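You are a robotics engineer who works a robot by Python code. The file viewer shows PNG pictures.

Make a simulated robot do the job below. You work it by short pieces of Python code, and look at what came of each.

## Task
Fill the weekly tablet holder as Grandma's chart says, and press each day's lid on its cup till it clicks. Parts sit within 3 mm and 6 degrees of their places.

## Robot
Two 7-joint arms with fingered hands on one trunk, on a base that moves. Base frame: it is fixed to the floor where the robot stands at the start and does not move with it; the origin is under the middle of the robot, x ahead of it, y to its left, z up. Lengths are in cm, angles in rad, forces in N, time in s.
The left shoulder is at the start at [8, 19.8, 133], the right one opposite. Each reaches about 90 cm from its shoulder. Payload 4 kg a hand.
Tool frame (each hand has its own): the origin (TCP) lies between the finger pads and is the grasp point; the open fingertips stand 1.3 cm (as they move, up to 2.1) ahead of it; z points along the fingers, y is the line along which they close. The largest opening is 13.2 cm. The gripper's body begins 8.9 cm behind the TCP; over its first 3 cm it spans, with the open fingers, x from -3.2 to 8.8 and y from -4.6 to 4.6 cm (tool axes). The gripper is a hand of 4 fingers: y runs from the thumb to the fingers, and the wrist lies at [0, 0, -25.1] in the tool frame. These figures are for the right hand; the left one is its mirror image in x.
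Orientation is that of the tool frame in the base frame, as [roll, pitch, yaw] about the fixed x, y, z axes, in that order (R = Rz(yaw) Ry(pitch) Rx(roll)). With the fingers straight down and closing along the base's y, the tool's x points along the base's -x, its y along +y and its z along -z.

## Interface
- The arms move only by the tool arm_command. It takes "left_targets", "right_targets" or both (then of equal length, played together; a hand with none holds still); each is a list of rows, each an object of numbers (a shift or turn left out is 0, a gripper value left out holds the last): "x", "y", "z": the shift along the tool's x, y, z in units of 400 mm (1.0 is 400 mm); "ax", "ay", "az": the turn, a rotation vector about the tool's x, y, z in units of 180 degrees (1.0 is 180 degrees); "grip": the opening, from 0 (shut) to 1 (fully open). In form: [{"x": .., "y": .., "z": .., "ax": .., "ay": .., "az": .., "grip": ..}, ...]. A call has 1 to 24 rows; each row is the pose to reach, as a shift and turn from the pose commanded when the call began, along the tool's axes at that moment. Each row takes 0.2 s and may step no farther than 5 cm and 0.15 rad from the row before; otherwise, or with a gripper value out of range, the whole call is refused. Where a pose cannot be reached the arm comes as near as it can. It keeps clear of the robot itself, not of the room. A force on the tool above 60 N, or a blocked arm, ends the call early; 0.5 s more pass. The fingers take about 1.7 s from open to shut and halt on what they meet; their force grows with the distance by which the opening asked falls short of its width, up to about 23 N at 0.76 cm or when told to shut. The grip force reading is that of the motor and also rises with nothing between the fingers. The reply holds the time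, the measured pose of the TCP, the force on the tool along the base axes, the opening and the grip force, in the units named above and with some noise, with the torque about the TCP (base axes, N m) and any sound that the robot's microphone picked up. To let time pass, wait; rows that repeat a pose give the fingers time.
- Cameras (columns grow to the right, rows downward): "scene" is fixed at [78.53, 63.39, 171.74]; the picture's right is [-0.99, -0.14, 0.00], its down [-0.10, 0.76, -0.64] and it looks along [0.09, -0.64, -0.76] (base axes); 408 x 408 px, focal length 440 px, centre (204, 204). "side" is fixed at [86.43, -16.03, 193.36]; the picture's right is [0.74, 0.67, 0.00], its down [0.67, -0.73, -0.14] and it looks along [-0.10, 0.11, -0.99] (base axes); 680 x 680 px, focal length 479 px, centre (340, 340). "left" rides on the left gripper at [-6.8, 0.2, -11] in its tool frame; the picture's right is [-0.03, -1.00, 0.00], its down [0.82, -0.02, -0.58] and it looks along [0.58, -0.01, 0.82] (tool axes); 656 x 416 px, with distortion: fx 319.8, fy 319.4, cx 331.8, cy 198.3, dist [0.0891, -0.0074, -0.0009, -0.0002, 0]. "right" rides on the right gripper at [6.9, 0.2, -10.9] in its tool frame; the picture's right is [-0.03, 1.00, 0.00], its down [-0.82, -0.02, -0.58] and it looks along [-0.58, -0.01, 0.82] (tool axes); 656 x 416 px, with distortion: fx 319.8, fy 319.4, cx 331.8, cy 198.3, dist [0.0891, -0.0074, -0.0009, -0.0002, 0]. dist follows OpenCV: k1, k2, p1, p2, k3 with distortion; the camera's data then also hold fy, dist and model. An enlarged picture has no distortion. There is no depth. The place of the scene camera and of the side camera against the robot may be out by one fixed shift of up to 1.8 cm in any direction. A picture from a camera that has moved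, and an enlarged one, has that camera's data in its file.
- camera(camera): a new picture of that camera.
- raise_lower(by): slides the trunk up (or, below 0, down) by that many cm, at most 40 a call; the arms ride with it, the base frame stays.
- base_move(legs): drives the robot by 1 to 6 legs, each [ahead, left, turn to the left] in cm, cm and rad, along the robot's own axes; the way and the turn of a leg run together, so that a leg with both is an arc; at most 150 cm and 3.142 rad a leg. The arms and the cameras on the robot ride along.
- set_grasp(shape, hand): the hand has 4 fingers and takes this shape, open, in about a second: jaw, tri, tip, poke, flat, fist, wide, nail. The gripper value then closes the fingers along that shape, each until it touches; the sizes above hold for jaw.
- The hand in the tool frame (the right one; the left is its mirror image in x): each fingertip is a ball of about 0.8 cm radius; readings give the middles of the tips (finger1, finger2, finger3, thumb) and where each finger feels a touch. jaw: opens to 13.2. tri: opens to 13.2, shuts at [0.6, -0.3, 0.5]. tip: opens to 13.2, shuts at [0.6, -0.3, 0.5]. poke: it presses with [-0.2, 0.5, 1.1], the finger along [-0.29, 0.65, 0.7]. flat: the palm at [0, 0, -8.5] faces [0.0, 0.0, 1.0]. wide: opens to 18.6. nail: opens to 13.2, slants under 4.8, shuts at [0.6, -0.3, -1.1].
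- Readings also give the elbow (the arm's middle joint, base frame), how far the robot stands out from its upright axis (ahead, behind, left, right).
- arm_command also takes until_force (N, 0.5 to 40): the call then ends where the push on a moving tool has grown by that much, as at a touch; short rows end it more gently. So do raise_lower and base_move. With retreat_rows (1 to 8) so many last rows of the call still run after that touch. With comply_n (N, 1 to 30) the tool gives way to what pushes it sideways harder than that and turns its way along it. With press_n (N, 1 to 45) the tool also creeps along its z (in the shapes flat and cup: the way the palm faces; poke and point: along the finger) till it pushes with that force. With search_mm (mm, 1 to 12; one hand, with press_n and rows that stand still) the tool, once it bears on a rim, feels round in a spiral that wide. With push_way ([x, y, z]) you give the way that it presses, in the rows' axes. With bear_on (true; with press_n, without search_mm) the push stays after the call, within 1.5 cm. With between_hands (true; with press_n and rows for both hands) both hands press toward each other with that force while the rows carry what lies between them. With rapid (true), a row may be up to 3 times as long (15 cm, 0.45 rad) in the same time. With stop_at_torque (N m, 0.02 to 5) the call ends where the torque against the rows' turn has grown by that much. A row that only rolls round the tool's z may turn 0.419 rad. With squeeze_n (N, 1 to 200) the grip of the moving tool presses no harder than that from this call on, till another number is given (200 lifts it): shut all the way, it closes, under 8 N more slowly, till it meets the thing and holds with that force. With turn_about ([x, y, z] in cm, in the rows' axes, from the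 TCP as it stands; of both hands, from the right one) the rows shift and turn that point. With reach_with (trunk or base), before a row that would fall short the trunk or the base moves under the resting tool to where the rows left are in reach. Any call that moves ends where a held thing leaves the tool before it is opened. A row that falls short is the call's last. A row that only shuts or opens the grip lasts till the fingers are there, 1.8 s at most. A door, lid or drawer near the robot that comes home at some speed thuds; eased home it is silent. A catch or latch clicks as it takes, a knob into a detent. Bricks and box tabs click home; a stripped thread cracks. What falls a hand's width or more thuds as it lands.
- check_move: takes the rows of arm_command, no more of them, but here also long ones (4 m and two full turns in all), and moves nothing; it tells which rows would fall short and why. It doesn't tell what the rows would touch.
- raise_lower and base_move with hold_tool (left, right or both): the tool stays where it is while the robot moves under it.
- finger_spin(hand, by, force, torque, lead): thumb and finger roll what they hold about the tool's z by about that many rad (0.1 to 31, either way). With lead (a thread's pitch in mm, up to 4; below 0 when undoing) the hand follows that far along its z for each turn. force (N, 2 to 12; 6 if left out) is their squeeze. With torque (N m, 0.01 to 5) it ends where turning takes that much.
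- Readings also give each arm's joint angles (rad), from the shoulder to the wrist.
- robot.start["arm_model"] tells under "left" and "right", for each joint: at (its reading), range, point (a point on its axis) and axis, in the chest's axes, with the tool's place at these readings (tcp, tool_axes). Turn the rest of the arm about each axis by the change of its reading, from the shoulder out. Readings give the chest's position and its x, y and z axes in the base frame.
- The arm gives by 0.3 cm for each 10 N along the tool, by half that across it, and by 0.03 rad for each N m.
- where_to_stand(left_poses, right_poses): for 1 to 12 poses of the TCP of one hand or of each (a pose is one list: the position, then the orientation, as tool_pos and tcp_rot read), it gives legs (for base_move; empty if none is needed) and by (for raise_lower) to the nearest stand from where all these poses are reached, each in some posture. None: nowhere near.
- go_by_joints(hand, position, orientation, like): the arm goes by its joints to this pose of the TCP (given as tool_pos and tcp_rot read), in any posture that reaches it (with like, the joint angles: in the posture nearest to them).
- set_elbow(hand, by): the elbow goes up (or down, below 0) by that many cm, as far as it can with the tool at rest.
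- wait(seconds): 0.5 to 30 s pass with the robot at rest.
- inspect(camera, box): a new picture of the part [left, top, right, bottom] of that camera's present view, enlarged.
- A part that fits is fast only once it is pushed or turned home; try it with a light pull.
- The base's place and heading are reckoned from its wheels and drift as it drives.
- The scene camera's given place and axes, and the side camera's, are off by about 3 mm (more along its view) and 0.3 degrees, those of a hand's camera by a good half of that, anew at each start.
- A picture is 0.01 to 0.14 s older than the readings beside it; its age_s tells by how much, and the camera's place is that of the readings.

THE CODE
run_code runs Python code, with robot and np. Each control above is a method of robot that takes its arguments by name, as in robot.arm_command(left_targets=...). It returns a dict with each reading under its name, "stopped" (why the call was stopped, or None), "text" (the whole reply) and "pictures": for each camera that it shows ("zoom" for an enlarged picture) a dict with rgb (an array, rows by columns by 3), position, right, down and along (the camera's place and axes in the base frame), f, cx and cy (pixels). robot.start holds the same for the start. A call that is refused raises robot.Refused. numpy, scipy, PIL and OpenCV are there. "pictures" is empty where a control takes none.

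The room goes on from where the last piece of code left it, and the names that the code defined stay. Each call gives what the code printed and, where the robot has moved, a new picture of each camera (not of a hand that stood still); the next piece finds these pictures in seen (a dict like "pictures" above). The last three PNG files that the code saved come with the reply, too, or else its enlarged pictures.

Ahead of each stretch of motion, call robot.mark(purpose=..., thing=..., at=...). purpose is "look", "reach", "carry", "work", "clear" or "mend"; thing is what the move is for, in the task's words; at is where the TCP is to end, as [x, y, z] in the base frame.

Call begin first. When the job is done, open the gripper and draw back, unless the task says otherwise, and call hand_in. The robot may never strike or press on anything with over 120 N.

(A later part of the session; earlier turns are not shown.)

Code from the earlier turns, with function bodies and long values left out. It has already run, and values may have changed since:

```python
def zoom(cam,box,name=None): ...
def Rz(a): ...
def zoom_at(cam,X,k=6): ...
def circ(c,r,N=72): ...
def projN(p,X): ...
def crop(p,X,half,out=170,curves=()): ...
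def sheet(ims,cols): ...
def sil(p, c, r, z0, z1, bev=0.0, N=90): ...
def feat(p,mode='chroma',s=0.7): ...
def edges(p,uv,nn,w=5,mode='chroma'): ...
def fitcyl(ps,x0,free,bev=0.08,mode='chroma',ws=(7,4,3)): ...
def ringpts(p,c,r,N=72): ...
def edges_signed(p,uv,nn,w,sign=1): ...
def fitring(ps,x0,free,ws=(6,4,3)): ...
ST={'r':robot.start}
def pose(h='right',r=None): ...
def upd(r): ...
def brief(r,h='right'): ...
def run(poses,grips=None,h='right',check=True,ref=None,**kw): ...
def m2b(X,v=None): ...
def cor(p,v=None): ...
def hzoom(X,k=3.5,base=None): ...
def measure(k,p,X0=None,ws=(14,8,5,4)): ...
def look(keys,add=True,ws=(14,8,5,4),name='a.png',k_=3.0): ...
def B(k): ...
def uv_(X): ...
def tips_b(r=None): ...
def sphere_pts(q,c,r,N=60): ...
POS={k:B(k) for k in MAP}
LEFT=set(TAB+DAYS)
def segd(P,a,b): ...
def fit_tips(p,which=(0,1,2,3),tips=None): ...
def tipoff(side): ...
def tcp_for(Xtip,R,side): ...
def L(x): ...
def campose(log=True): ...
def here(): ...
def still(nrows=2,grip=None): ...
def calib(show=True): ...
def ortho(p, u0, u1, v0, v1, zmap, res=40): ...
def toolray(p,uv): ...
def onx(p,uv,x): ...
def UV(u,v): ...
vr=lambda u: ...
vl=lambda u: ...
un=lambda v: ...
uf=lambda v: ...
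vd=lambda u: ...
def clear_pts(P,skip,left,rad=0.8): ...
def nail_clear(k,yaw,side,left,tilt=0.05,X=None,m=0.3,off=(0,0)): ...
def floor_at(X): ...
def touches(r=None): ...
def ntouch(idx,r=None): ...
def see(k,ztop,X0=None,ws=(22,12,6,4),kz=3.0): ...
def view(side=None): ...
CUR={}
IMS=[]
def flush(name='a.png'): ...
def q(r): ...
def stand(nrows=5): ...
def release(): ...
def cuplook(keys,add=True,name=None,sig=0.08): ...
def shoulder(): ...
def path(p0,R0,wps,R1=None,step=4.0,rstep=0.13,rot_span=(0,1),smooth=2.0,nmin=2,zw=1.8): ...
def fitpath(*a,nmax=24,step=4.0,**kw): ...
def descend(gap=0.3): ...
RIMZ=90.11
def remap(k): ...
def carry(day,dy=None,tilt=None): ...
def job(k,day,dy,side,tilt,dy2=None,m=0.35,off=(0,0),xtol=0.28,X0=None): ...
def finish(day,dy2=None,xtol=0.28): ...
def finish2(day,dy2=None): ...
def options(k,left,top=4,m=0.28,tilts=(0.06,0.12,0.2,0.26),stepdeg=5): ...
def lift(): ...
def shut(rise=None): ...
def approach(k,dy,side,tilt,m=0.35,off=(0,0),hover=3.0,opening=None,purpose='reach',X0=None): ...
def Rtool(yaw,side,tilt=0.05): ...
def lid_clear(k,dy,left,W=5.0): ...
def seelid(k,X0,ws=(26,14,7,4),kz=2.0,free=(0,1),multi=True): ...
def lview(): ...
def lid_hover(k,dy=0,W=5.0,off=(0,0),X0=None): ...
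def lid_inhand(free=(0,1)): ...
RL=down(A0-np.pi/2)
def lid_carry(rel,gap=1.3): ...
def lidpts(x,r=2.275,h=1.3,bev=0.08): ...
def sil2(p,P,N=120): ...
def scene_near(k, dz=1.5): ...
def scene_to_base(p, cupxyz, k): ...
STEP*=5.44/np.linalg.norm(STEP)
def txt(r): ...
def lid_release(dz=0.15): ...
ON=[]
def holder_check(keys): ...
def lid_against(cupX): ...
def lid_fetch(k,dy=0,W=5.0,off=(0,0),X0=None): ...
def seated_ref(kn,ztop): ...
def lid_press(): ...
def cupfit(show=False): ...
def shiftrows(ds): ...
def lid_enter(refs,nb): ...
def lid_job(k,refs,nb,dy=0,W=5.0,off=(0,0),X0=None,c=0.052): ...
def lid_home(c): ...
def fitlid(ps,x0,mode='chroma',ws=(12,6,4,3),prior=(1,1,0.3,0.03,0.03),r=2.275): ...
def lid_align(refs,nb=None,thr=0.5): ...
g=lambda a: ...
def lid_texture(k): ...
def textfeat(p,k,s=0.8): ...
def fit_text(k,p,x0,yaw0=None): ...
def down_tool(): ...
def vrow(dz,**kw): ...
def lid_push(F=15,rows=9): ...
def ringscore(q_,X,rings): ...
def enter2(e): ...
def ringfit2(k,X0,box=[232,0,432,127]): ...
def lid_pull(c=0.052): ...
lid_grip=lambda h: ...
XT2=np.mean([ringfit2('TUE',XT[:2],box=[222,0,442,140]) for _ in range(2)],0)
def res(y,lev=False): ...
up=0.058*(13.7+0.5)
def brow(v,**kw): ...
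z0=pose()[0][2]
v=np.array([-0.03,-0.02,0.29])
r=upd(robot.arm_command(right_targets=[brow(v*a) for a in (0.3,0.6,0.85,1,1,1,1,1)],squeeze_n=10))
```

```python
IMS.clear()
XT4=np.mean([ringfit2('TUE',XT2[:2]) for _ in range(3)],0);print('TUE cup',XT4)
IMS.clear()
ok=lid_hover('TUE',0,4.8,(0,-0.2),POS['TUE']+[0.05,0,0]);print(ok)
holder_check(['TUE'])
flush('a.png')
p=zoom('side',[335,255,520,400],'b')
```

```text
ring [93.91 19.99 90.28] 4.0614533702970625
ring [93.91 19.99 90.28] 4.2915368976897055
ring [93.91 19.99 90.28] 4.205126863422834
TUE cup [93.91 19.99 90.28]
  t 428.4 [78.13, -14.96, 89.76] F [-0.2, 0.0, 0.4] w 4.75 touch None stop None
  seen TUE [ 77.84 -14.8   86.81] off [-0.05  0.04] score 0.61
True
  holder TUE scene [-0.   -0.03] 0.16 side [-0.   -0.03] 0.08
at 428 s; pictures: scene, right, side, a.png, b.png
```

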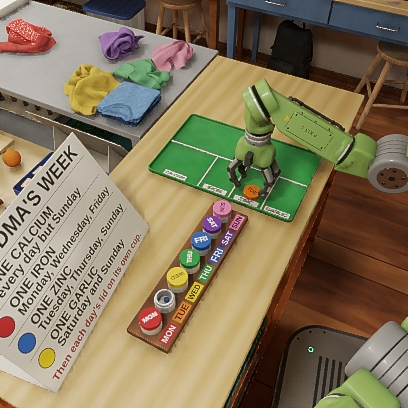

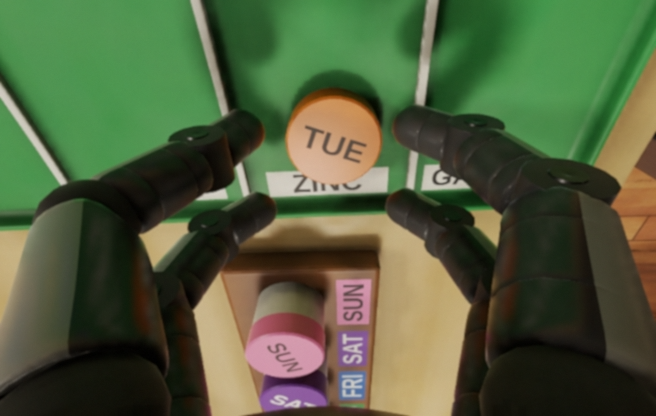

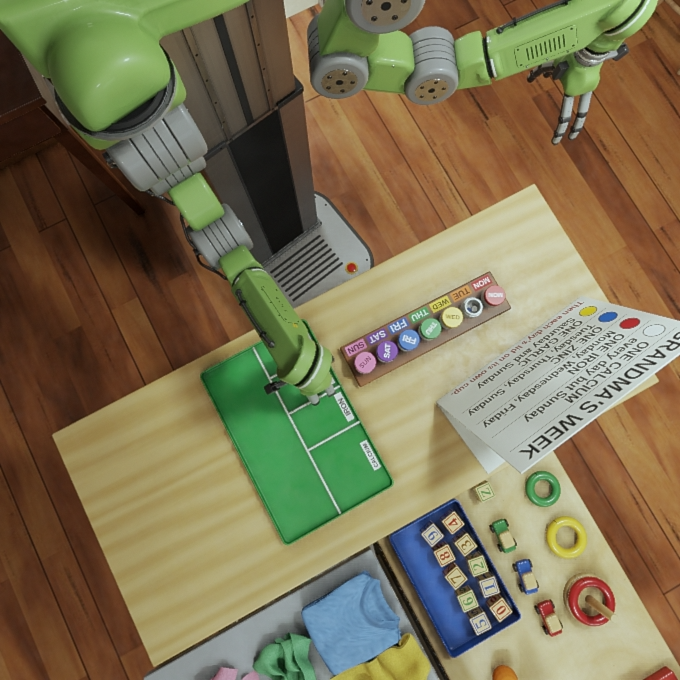

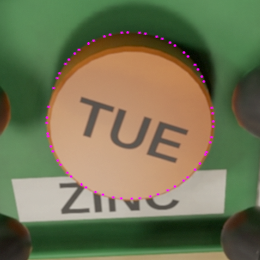

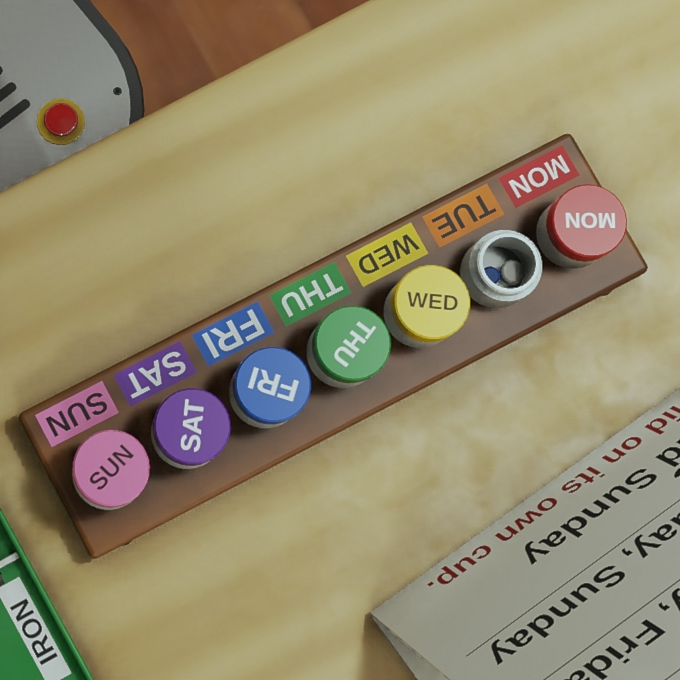

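```python
IMS.clear()
POS['cTUE']=np.r_[93.88,20.0,POS['cTUE'][2]]
POS['cWED']=POS['cTUE']+STEP
ok=lid_grip(0.86);print(ok)
if ok:
    ft=np.array(ST['r']['right_fingertips']);yn=(ft[0,1]-ft[3,1])/2;yf=(ft[1,1]-ft[2,1])/2
    CUR['rel']=np.array([(yn**2-yf**2)/7.2*0.85,np.mean(ft[:,1])]);print('  lid by the fingers',CUR['rel'])
    CUR['ztop']=0.05
    if ST['r']['right_finger_force']>15 and ntouch((0,1,2,3))==4:
        print(lid_carry(CUR['rel'],gap=0.9))
        print(lid_align([],'WED'))
flush('a.png')
p=zoom('right',[256,105,406,235],'b')
```

```text
t 430.5 [78.12, -15.1, 86.99] F [0.1, -0.6, 1.7] w 4.8 touch [None, [-1.98, 3.16, 1.54], None, None] stop stopped in row 5 (right hand): the force on the tool changed by as much as was asked; the commanded pose now lies on the row's line, as far along as the tool got
False
at 430 s; pictures: scene, right, side, b.png
```

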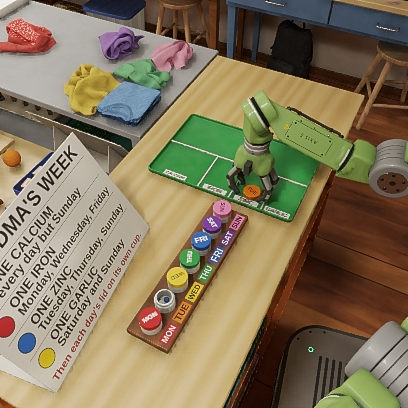

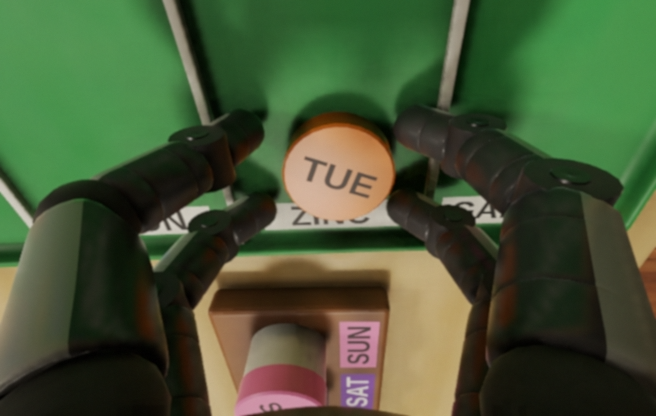

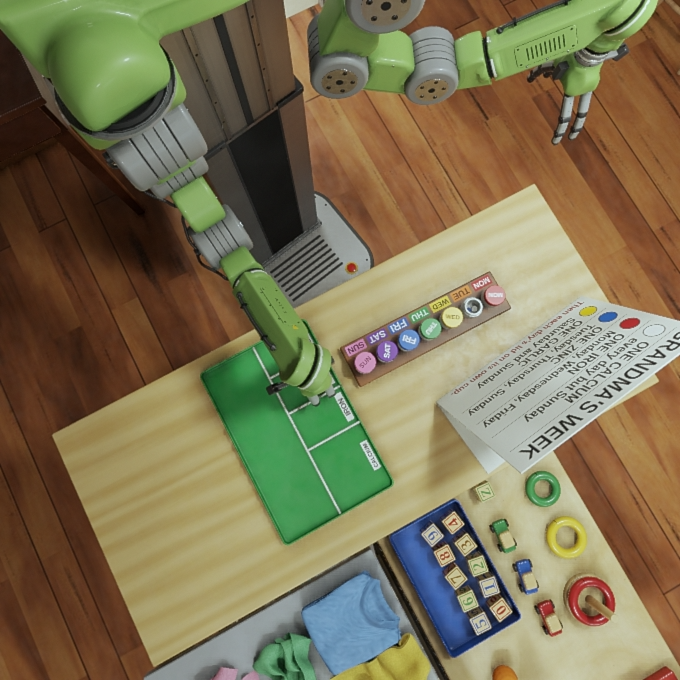

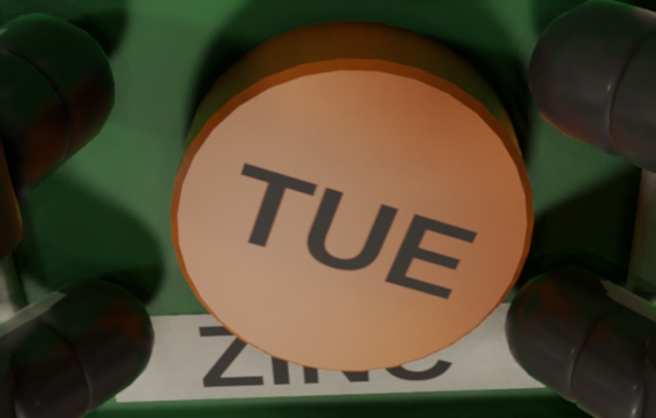

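```python
X,sc,im=seelid('TUE',CUR['X']);pc,Rc=campose();e=Rc.T@(X-pc);print(X,sc,'lid in hand',e,ST['r']['right_fingertips'])
IMS.clear();IMS.append(im)
robot.mark(purpose='reach',thing="Tuesday's lid",at=L(np.r_[X[:2],pc[2]+0.1]))
if sc>0.4 and np.linalg.norm(e[:2])<0.7:
    rows=[dict(x=float(e[0]*a/40),y=float(e[1]*a/40),z=-0.12/40,grip=float(g_)) for a,g_ in ((0.5,4.4/13.2),(1,3.9/13.2),(1,0),(1,0),(1,0))]
    r=upd(robot.arm_command(right_targets=rows,squeeze_n=200));q(r)
    print(r['right_finger_force'],r['right_fingertips'])
    IMS.append(lview())
flush('a.png')
p=zoom('right',[256,105,406,235],'b')
```

```text
[ 77.82 -14.84  86.81] 0.5555555555555556 lid in hand [0.03 0.31 0.32] [[1.86, 3.2, 0.53], [-1.82, 3.22, 0.51], [-1.88, -3.11, 0.51], [1.83, -3.22, 0.45]]
  t 432.0 [77.68, -14.94, 87.1] F [0.26, -0.16, 0.28] w 3.04 touch [[1.61, 1.57, 0.44], [-1.5, 1.41, 0.64], [-1.55, -1.66, 0.42], [1.66, -1.68, 0.36]] stop None
23.0 [[1.78, 1.96, 0.25], [-1.74, 1.68, 0.3], [-1.81, -2.01, 0.4], [2.04, -1.96, 0.28]]
at 432 s; pictures: scene, right, side, a.png, b.png
```

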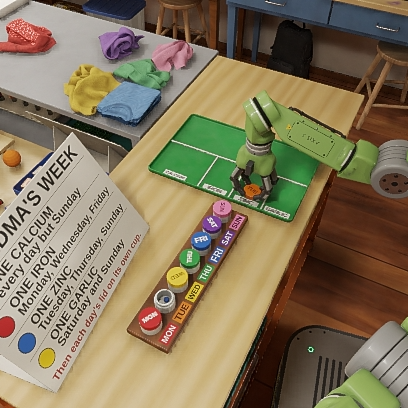

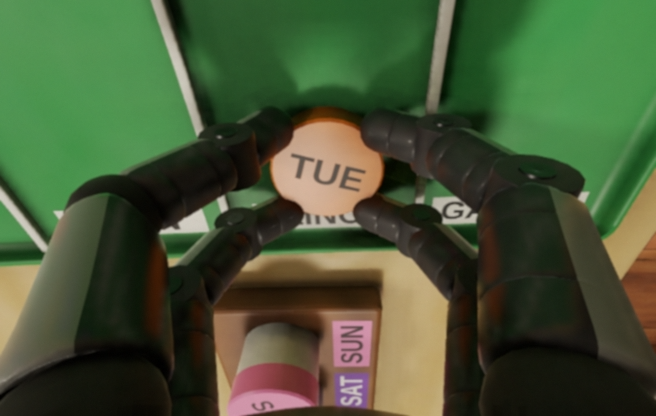

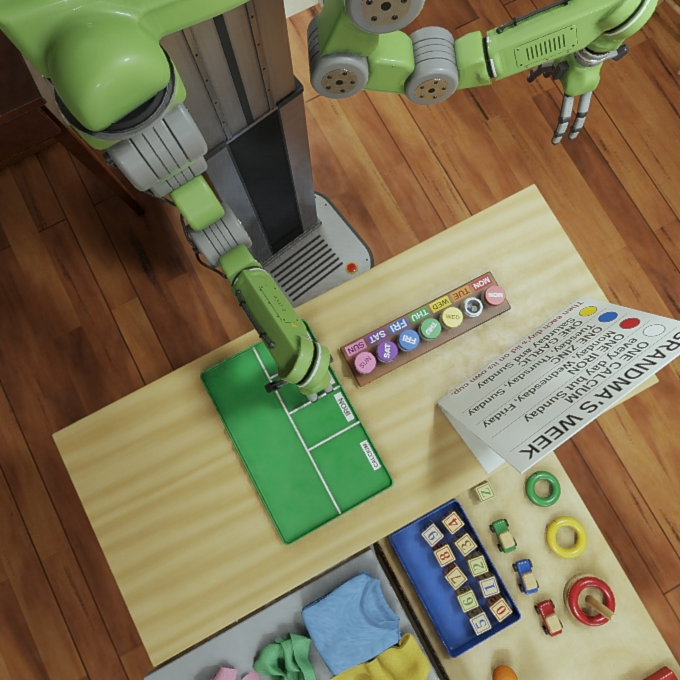

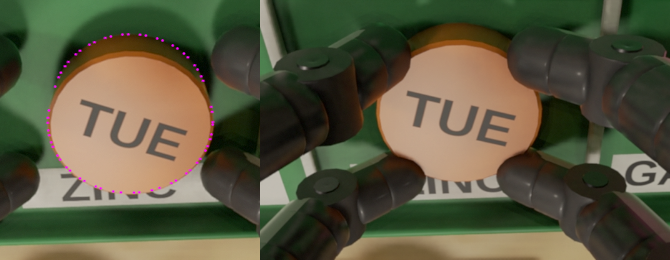

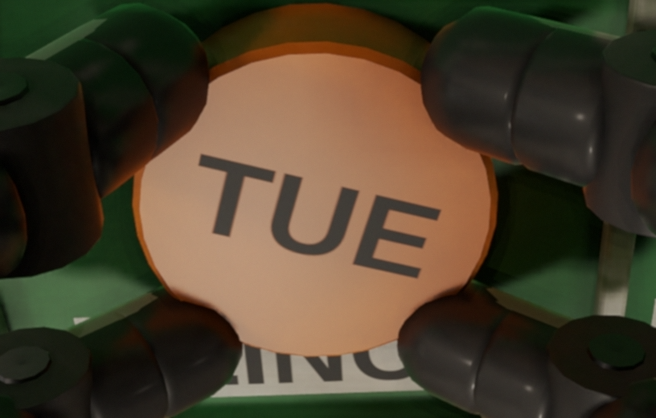

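```python
robot.mark(purpose='mend',thing="grip Tuesday's lid lower on its side",at=L(pose()[0]-[0,0,0.22]))
rows=[dict(x=0.,y=0.,z=0.,grip=3.7/13.2),dict(x=0.,y=0.,z=0.17/40,grip=3.7/13.2),dict(x=0.,y=0.,z=0.24/40,grip=0.),dict(x=0.,y=0.,z=0.24/40,grip=0.),dict(x=0.,y=0.,z=0.24/40,grip=0.)]
r=upd(robot.arm_command(right_targets=rows,squeeze_n=200));q(r)
print(r['right_finger_force'],r['right_fingertips'],campose()[0])
p=zoom('right',[256,105,406,235],'b')
```

```text
t 433.8 [77.83, -14.87, 86.98] F [-0.48, -0.42, 3.47] w 3.02 touch [[1.53, 1.63, 0.49], [-1.41, 1.55, 0.64], [-1.46, -1.62, 0.4], [1.68, -1.64, 0.39]] stop None
23.3 [[1.78, 1.96, 0.25], [-1.74, 1.68, 0.3], [-1.81, -2.01, 0.4], [2.04, -1.96, 0.28]] [ 77.88 -14.93  87.09]
at 434 s; pictures: scene, side, b.png
```

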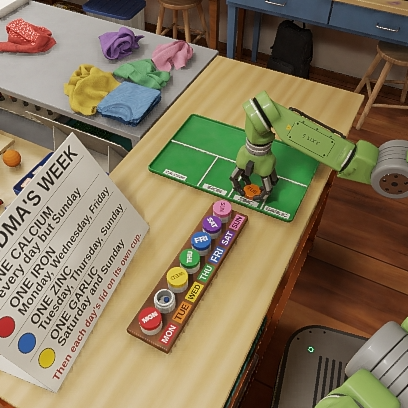

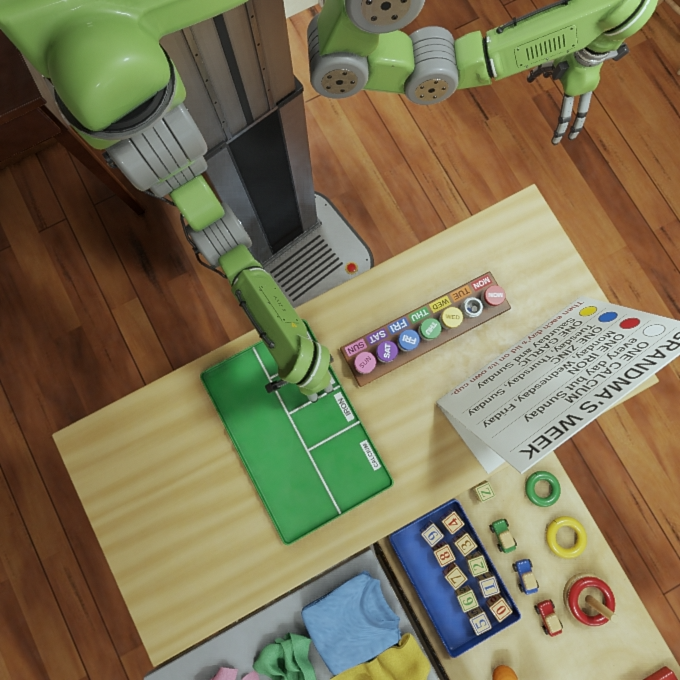

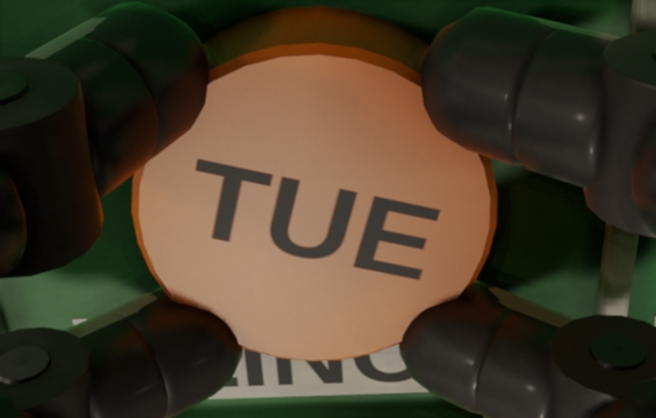

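```python
pc,Rc=here()
robot.mark(purpose='carry',thing="Tuesday's lid to its cup",at=L(np.r_[POS['cTUE'][:2],RIMZ+0.7]))
r=run([(pc+[0,0,h_],CUR['R']) for h_ in (0.5,1.3,2.2,2.8)],ref=(pc,Rc));q(r)
print(r['right_finger_force'],r['right_fingertips'])
p=zoom('right',[256,105,406,235],'b')
pc,Rc=campose();X0=pc+Rc@np.array([0.15,-0.08,0.22])
x,sc=fitlid([cor(p)],X0,prior=(1,1,0.3,0.1,0.1));print(Rc.T@(x[:3]-pc),np.degrees(x[3:]),sc)
```

```text
t 435.0 [77.84, -14.91, 89.53] F [-0.7, -0.3, -0.4] w 3.04 touch [[1.56, 1.64, 0.44], [-1.46, 1.53, 0.65], [-1.56, -1.65, 0.4], [1.7, -1.72, 0.42]] stop None
23.4 [[1.78, 1.96, 0.25], [-1.74, 1.68, 0.3], [-1.78, -1.88, 0.41], [2.04, -1.96, 0.28]]
   edges used [81]
[ 0.25 -0.15  0.33] [2.88 1.08] 0.9382716049382716
at 435 s; pictures: scene, right, side, b.png
```

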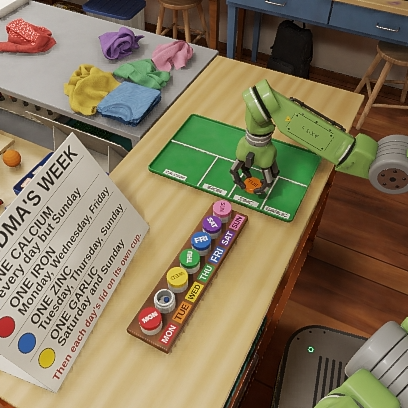

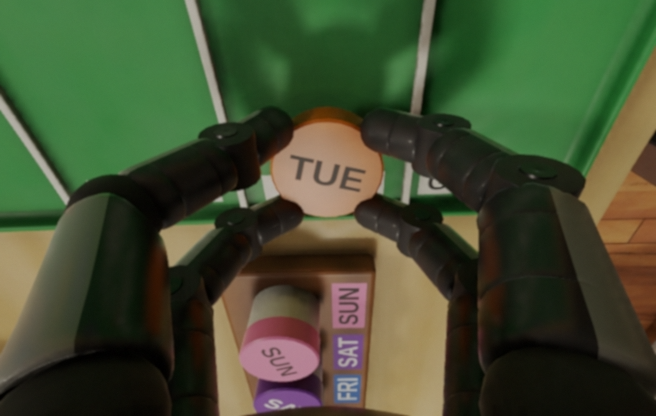

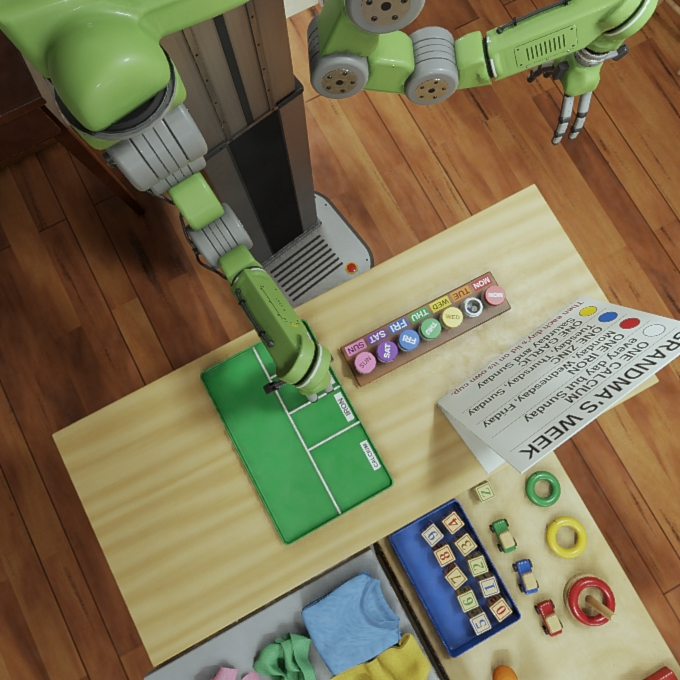

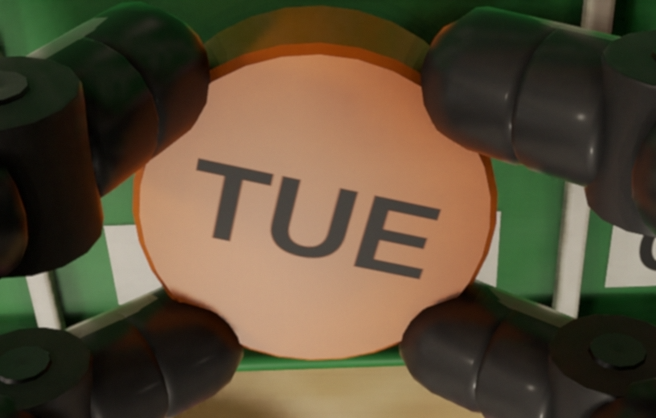

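```python
IMS.clear()
CUR['rel']=np.array([0.2,-0.12]);CUR['ztop']=0.28
p0,R0_=here();R=CUR['R']
tg=np.r_[POS['cTUE'][:2],RIMZ+0.8+1.3]-RL@np.array([0.2,-0.12,0.28])
d=tg-p0;d[2]=0;D=np.linalg.norm(d);d/=D;zc=tg[2]+2.3
ps=fitpath(p0,R,[p0+d*0.8+[0,0,2.2],p0+d*5.5+[0,0,zc-p0[2]],np.r_[tg[:2]-d[:2]*2.0,zc],tg+[0,0,0.8],tg],RL,step=4.2,smooth=1.2,rot_span=(0.15,0.9),zw=1.6)
print(np.array([a[0] for a in ps]))
r=run(ps,ref=(p0,R0_));q(r);CUR['R']=RL
print(r['right_finger_force'],r['right_fingertips'])
CUR['ztop']=0.38
print(lid_align([],'WED'))
flush('a.png')
p=zoom('right',[256,105,406,235],'b')
p=zoom('scene',[135,270,195,330],'c')
```

```text
[[ 77.9  -14.78  89.97]
 [ 78.03 -14.48  90.84]
 [ 78.43 -13.6   92.19]
 [ 79.39 -11.49  93.68]
 [ 80.86  -8.28  94.79]
 [ 82.6   -4.46  94.79]
 [ 84.24  -0.84  94.79]
 [ 85.65   2.26  94.79]
 [ 86.9    4.99  94.79]
 [ 88.02   7.46  94.79]
 [ 89.05   9.71  94.79]
 [ 89.99  11.78  94.79]
 [ 90.86  13.69  94.79]
 [ 91.66  15.45  94.79]
 [ 92.4   17.08  94.79]
 [ 93.04  18.48  94.55]
 [ 93.46  19.4   93.97]
 [ 93.7   19.92  93.29]
 [ 93.8   20.16  92.69]
 [ 93.84  20.23  92.49]]
  t 439.5 [93.83, 20.28, 92.49] F [0.5, -0.3, -0.3] w 3.02 touch [[1.44, 1.49, 0.44], [-1.36, 1.41, 0.49], [-1.51, -1.62, 0.49], [1.71, -1.72, 0.46]] stop None
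22.8 [[1.78, 1.96, 0.25], [-1.74, 1.68, 0.3], [-1.78, -1.88, 0.41], [2.04, -1.96, 0.28]]
  seated lid WED [91.99 14.92 90.63] score 0.51
  cup by references [array([93.84, 20.04, 90.13])]
   edges used [98, 56]
  lid against the cup (u,v) [ 0.05 -0.09] top over rim 2.2 tilt [-0.16  1.08] score 0.77 in hand [ 0.23 -0.17  0.29]
(array([ 0.02, -0.1 ,  2.2 ]), np.float64(0.7727272727272727))
at 439 s; pictures: scene, right, side, a.png, b.png, c.png
```

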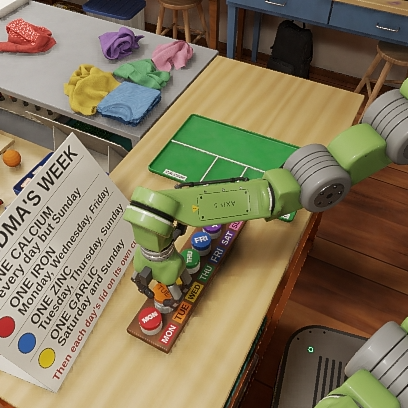

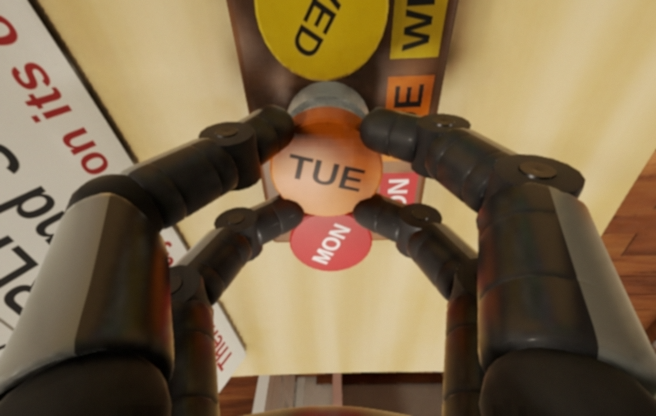

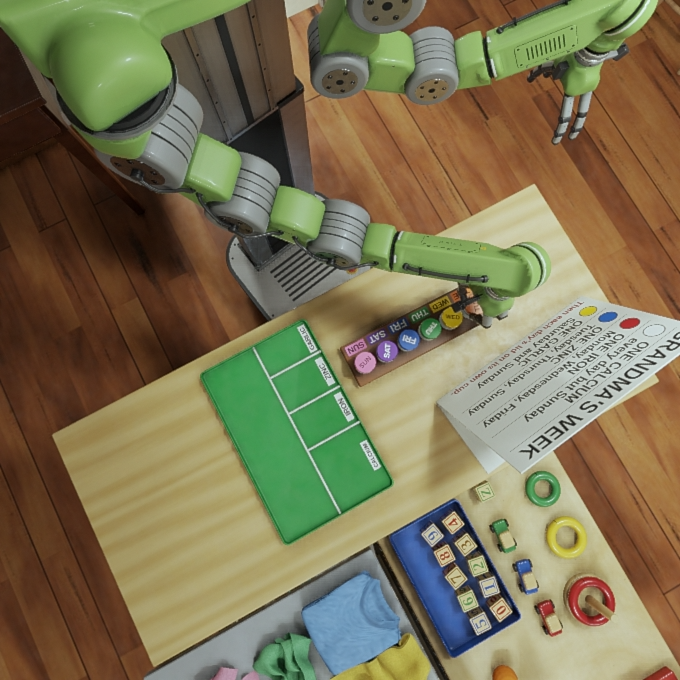

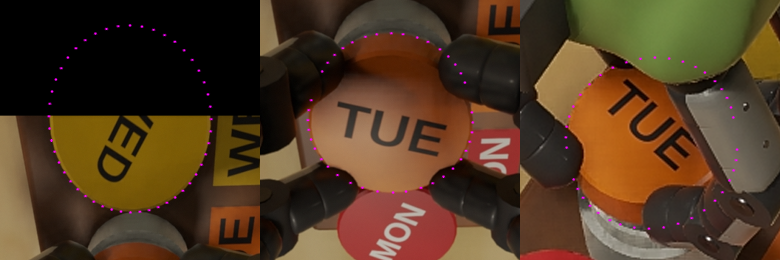

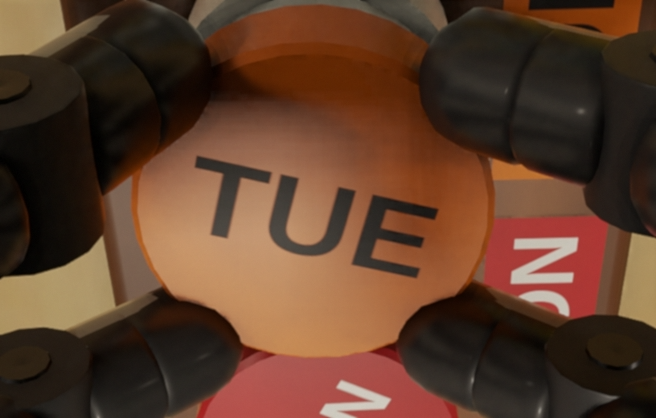

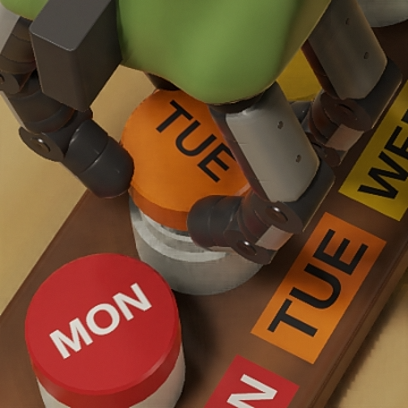

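```python
IMS.clear()
ok=lid_enter([],'WED');print(ok,CUR['err'],pose()[0],ST['r']['right_wrist_force'])
IMS.append(lview());flush('a.png')
p=zoom('scene',[135,270,195,330],'c')
```

```text
t 440.5 [93.89, 20.28, 91.73] F [-0.9, -0.3, 0.1] w 3.02 touch [[1.49, 1.61, 0.43], [-1.34, 1.43, 0.56], [-1.58, -1.58, 0.54], [1.7, -1.71, 0.43]] stop None
  seated lid WED [92.05 15.02 90.59] score 0.49
  cup by references [array([93.89, 20.13, 90.09])]
   edges used [93, 57]
  lid against the cup (u,v) [ 0.09 -0.03] top over rim 1.44 tilt [0.59 1.54] score 0.67 in hand [ 0.25 -0.18  0.28]
  t 442.5 [93.77, 20.41, 91.35] F [1.8, -0.3, 0.1] w 3.0 touch [[1.51, 1.55, 0.37], [-1.43, 1.44, 0.59], [-1.54, -1.7, 0.51], [1.75, -1.72, 0.38]] stop None
  entered to 1.06
True [0.   0.   1.06] [93.77 20.41 91.35] [1.8, -0.3, 0.1]
at 443 s; pictures: scene, right, side, a.png, c.png
```

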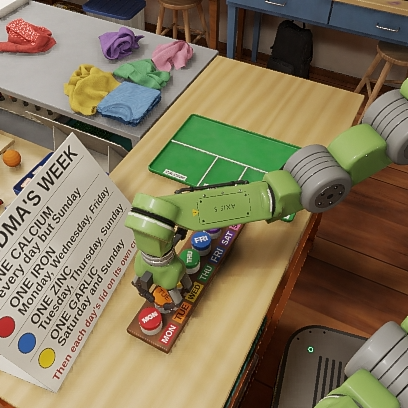

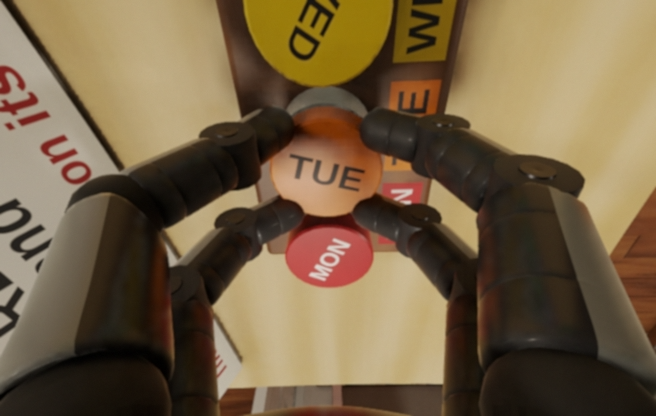

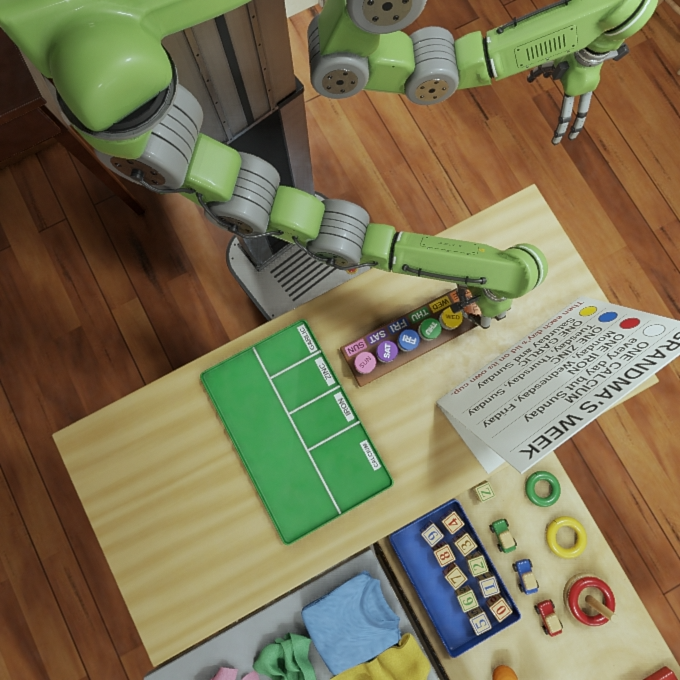

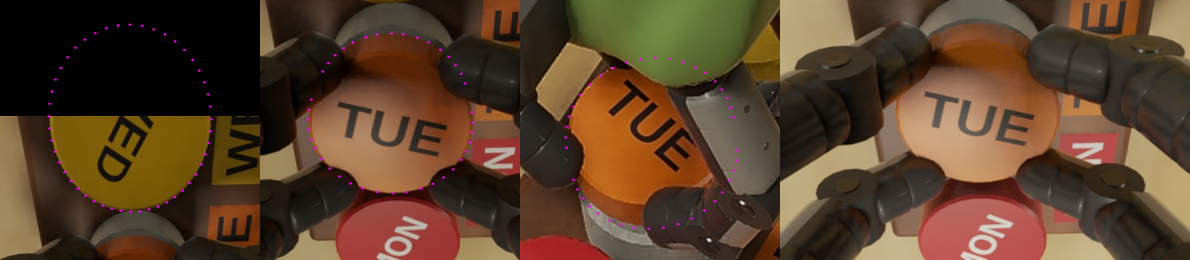

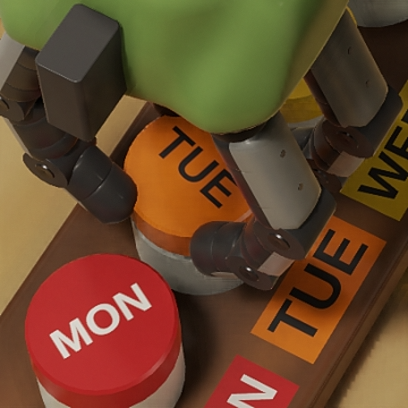

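```python
IMS.clear()
a=lid_align([],'WED');print(a)
if a is not None and np.linalg.norm(a[0][:2])<0.16 and a[0][2]<1.2:
    print(lid_push(15))
    r=ST['r'];print(r['right_tcp_rot'],r['right_torque'],r['right_fingertips'])
flush('a.png')
p=zoom('scene',[135,270,195,330],'c')
```

```text
seated lid WED [91.93 14.97 90.65] score 0.47
  cup by references [array([93.78, 20.08, 90.15])]
   edges used [93, 56]
  lid against the cup (u,v) [0.01 0.02] top over rim 0.99 tilt [-0.6   2.49] score 0.83 in hand [ 0.27 -0.21  0.2 ]
(array([0.02, 0.02, 0.99]), np.float64(0.825503355704698))
  t 444.8 [93.87, 20.34, 90.64] F [-1.0, -1.66, 12.5] w 3.0 touch [[1.61, 1.62, 0.32], [-1.44, 1.41, 0.66], [-1.49, -1.68, 0.55], [1.67, -1.68, 0.34]] stop None heard: snap
  snap True lid top over rim about 0.28 force [-0.9, -2.3, 14.1]
(True, np.float64(0.27648790883478114))
[-3.134, 0.01, -1.923] [-0.03, -0.04, 0.03] [[1.78, 1.96, 0.25], [-1.74, 1.68, 0.3], [-1.76, -1.88, 0.31], [2.04, -1.96, 0.28]]
at 445 s; pictures: scene, right, side, a.png, c.png
```

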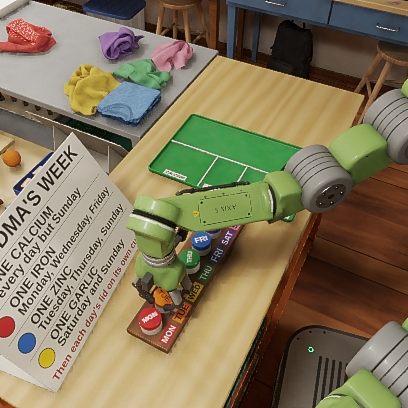

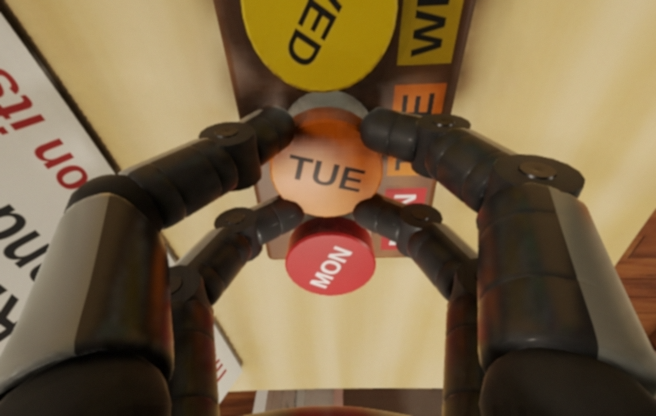

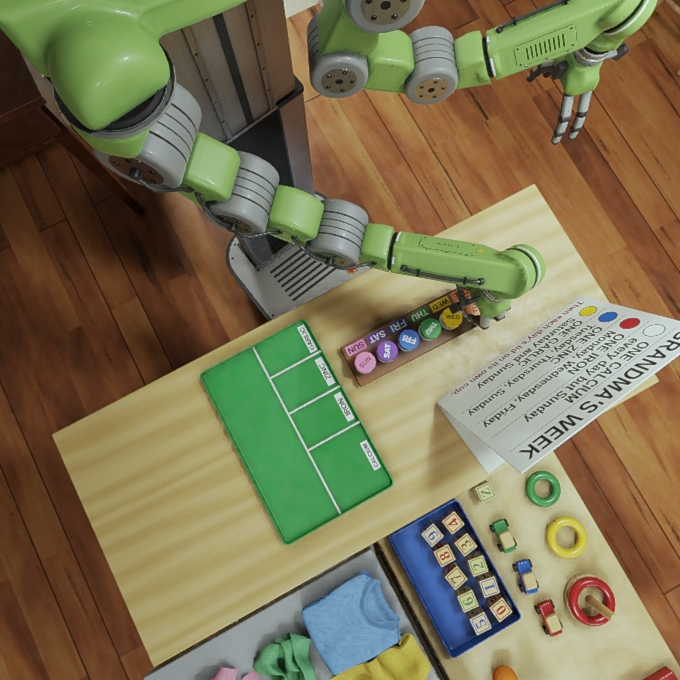

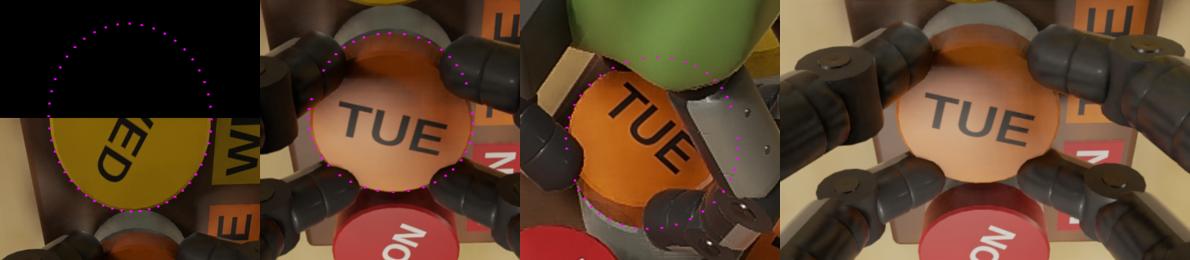

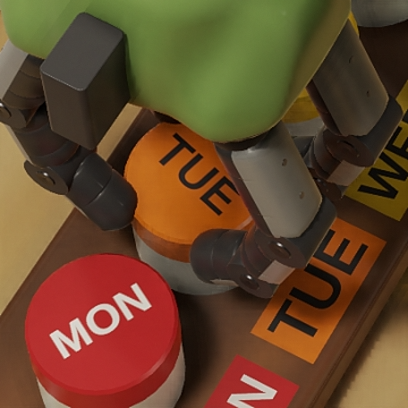

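```python
robot.mark(purpose='work',thing="light pull on Tuesday's lid to check it",at=L(pose()[0]+[0,0,0.3]))
z0=pose()[0][2];up=0.92
r=upd(robot.arm_command(right_targets=[vrow(-up*a) for a in (0.35,0.65,0.85,0.95,1,1,1,1)]));q(r)
print(pose()[0][2]-z0,r['right_wrist_force'],r['right_torque'],r['right_tcp_rot'])
IMS.clear();IMS.append(lview());flush('a.png')
```

```text
t 446.9 [93.77, 20.38, 90.72] F [1.38, 1.97, -2.19] w 3.01 touch [[1.5, 1.52, 0.42], [-1.44, 1.39, 0.62], [-1.47, -1.76, 0.57], [1.69, -1.73, 0.47]] stop None
0.0799999999999983 [1.2, 1.7, -2.6] [-0.03, -0.05, 0.03] [3.141, 0.005, -1.92]
at 447 s; pictures: scene, side, a.png
```

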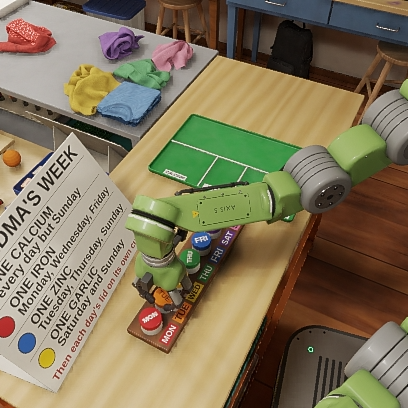

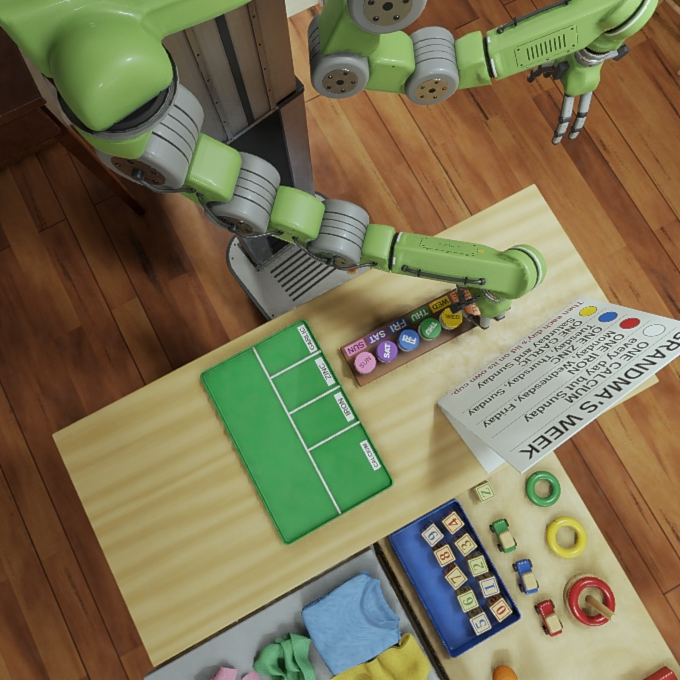

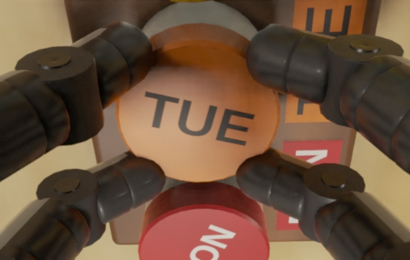

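```python
lid_release(0.1)
p0,R0_=here();tg=np.array([76.0,11.0,103.0])
robot.mark(purpose='clear',thing="draw back from the tablet holder",at=L(tg))
d=tg-p0;d[2]=0;d/=np.linalg.norm(d)
ps=fitpath(p0,R0_,[p0+[0,0,2.0],p0+d*0.8+[0,0,4.5],p0+d*6+[0,0,9],tg],RL,step=4.0,smooth=1.2)
print(np.array([a[0] for a in ps]))
N=len(ps);gr=[5.0/13.2 if a[0][2]<95 else 1.0 for a in ps]
r=run(ps,gr,ref=(p0,R0_));q(r);print(r['text'])
p=zoom('side',[335,255,520,400],'b');p=zoom('scene',[115,190,260,360],'c')
```

```text
t 448.6 [93.76, 20.31, 90.69] F [0.14, -0.03, -0.24] w 5.03 touch None stop None
[[ 93.74  20.43  90.95]
 [ 93.73  20.43  91.68]
 [ 93.62  20.36  92.91]
 [ 93.24  20.16  94.41]
 [ 92.53  19.79  95.65]
 [ 91.66  19.32  96.55]
 [ 90.72  18.82  97.47]
 [ 89.72  18.29  98.44]
 [ 88.65  17.72  99.4 ]
 [ 87.44  17.08  99.96]
 [ 86.14  16.39 100.31]
 [ 84.79  15.67 100.67]
 [ 83.39  14.93 101.04]
 [ 81.93  14.15 101.43]
 [ 80.43  13.36 101.82]
 [ 78.92  12.55 102.23]
 [ 77.66  11.88 102.56]
 [ 76.74  11.39 102.8 ]
 [ 76.19  11.1  102.95]
 [ 76.    11.   103.  ]]
Traceback (most recent call last):
  File "code116", line 8, in <module>
    r=run(ps,gr,ref=(p0,R0_));q(r);print(r['text'])
  File "code14", line 40, in run
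    if 'every row is in reach' not in t: raise RuntimeError(t)
                                         ^^^^^^^^^^^^^^^^^^^^^
RuntimeError: right hand would fall short: row 19, 20 (row 19: joint 3, 6 at its end (1 is at the shoulder); short by 0.8 cm and 0.0 rad; the last pose is in reach with the trunk moved by 5.0 cm; with reach_with the robot looks for a place from which the rows are in reach)
at 449 s; pictures: scene, right, side
```

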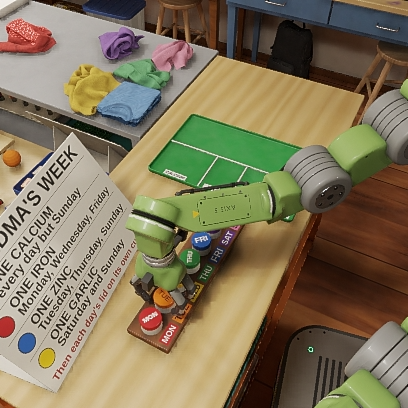

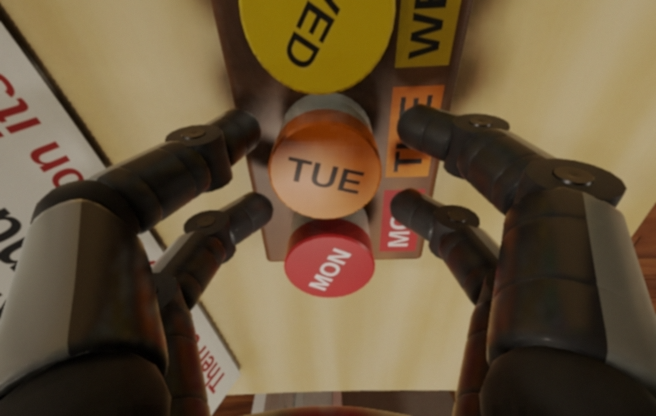

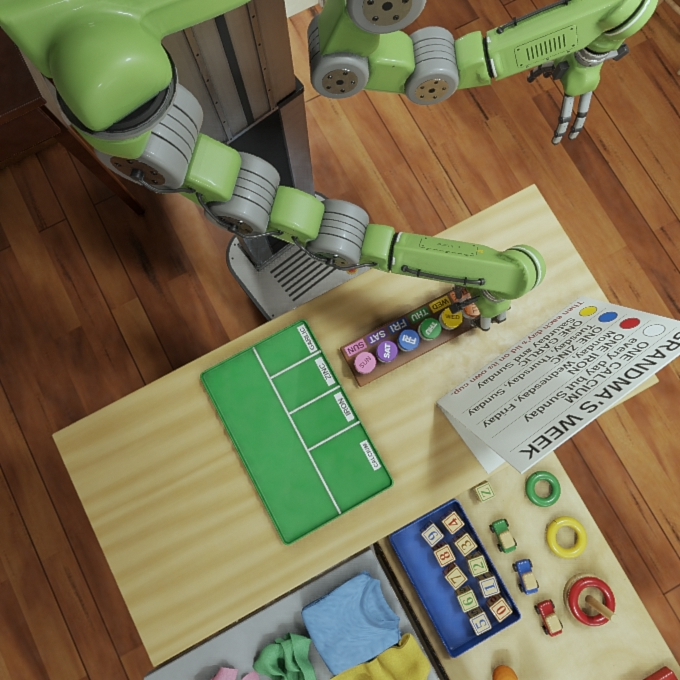

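```python
p0,R0_=here();tg=np.array([78.6,12.6,101.8])
robot.mark(purpose='clear',thing="draw back from the tablet holder",at=L(tg))
d=tg-p0;d[2]=0;d/=np.linalg.norm(d)
ps=path(p0,R0_,[p0+[0,0,2.0],p0+d*0.8+[0,0,4.5],p0+d*6+[0,0,8.5],tg],RL,nmin=12)
print(len(ps),np.array([a[0] for a in ps]))
gr=[5.0/13.2 if a[0][2]<95 else 1.0 for a in ps]
r=run(ps,gr,ref=(p0,R0_));q(r);print(r['text'])
p=zoom('side',[335,255,520,400],'b');p=zoom('scene',[115,190,260,360],'c')
```

```text
18 [[ 93.73  20.43  90.97]
 [ 93.69  20.41  91.78]
 [ 93.53  20.32  93.12]
 [ 93.05  20.07  94.58]
 [ 92.3   19.69  95.72]
 [ 91.42  19.23  96.59]
 [ 90.46  18.73  97.42]
 [ 89.44  18.21  98.28]
 [ 88.33  17.63  99.  ]
 [ 87.13  17.01  99.52]
 [ 85.83  16.34  99.88]
 [ 84.49  15.65 100.24]
 [ 83.09  14.92 100.61]
 [ 81.65  14.18 100.99]
 [ 80.34  13.5  101.34]
 [ 79.38  13.   101.59]
 [ 78.8   12.7  101.75]
 [ 78.6   12.6  101.8 ]]
  t 452.7 [78.48, 12.49, 101.79] F [0.7, -0.2, -0.4] w 13.15 touch None stop None
clock: 452.7
left_tool_pos: [77.54, 60.43, 101.07]
left_tcp_rot: [3.139, -0.002, -2.103]
left_wrist_force: [0.7, 0.2, -1.1]
left_torque: [0.02, 0.02, 0.01]
left_grip_width: 13.17
left_finger_force: 0.0
left_shape: jaw
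left_fingertips: [[-1.85, 7.51, 0.48], [1.85, 7.46, 0.51], [1.8, -7.38, 0.45], [-1.75, -7.32, 0.43]]
left_joint angles: [0.976, -0.38, 1.457, 0.988, 1.829, 2.876, -2.66]
left_elbow: [57.82, 39.63, 114.86]
right_tool_pos: [78.48, 12.49, 101.79]
right_tcp_rot: [3.141, -0.002, -1.922]
right_wrist_force: [0.7, -0.2, -0.4]
right_torque: [0.01, 0.03, -0.01]
right_grip_width: 13.15
right_finger_force: 0.2
right_shape: jaw
right_fingertips: [[1.87, 7.42, 0.5], [-1.8, 7.45, 0.63], [-1.86, -7.41, 0.58], [1.89, -7.36, 0.59]]
right_joint angles: [-0.679, -0.403, 1.55, 0.899, 1.901, 2.801, -0.372]
right_elbow: [53.32, -1.94, 116.53]
right joints allow a turn about the tool's z of: [3.316, -2.618]
trunk travel left (down, up): [-75.9, 8.1]
robot x, y, heading: [39.91, 13.73, -0.156]
stands out: [47.2, 27.5, 61.3, 31.8]
chest position: [39.96, 13.97, 135.35]
chest axes: [[0.9874, -0.1583, -0.0013], [0.1583, 0.9874, -0.0013], [0.0015, 0.0011, 1.0]]
at 453 s; pictures: scene, right, side, b.png, c.png
```

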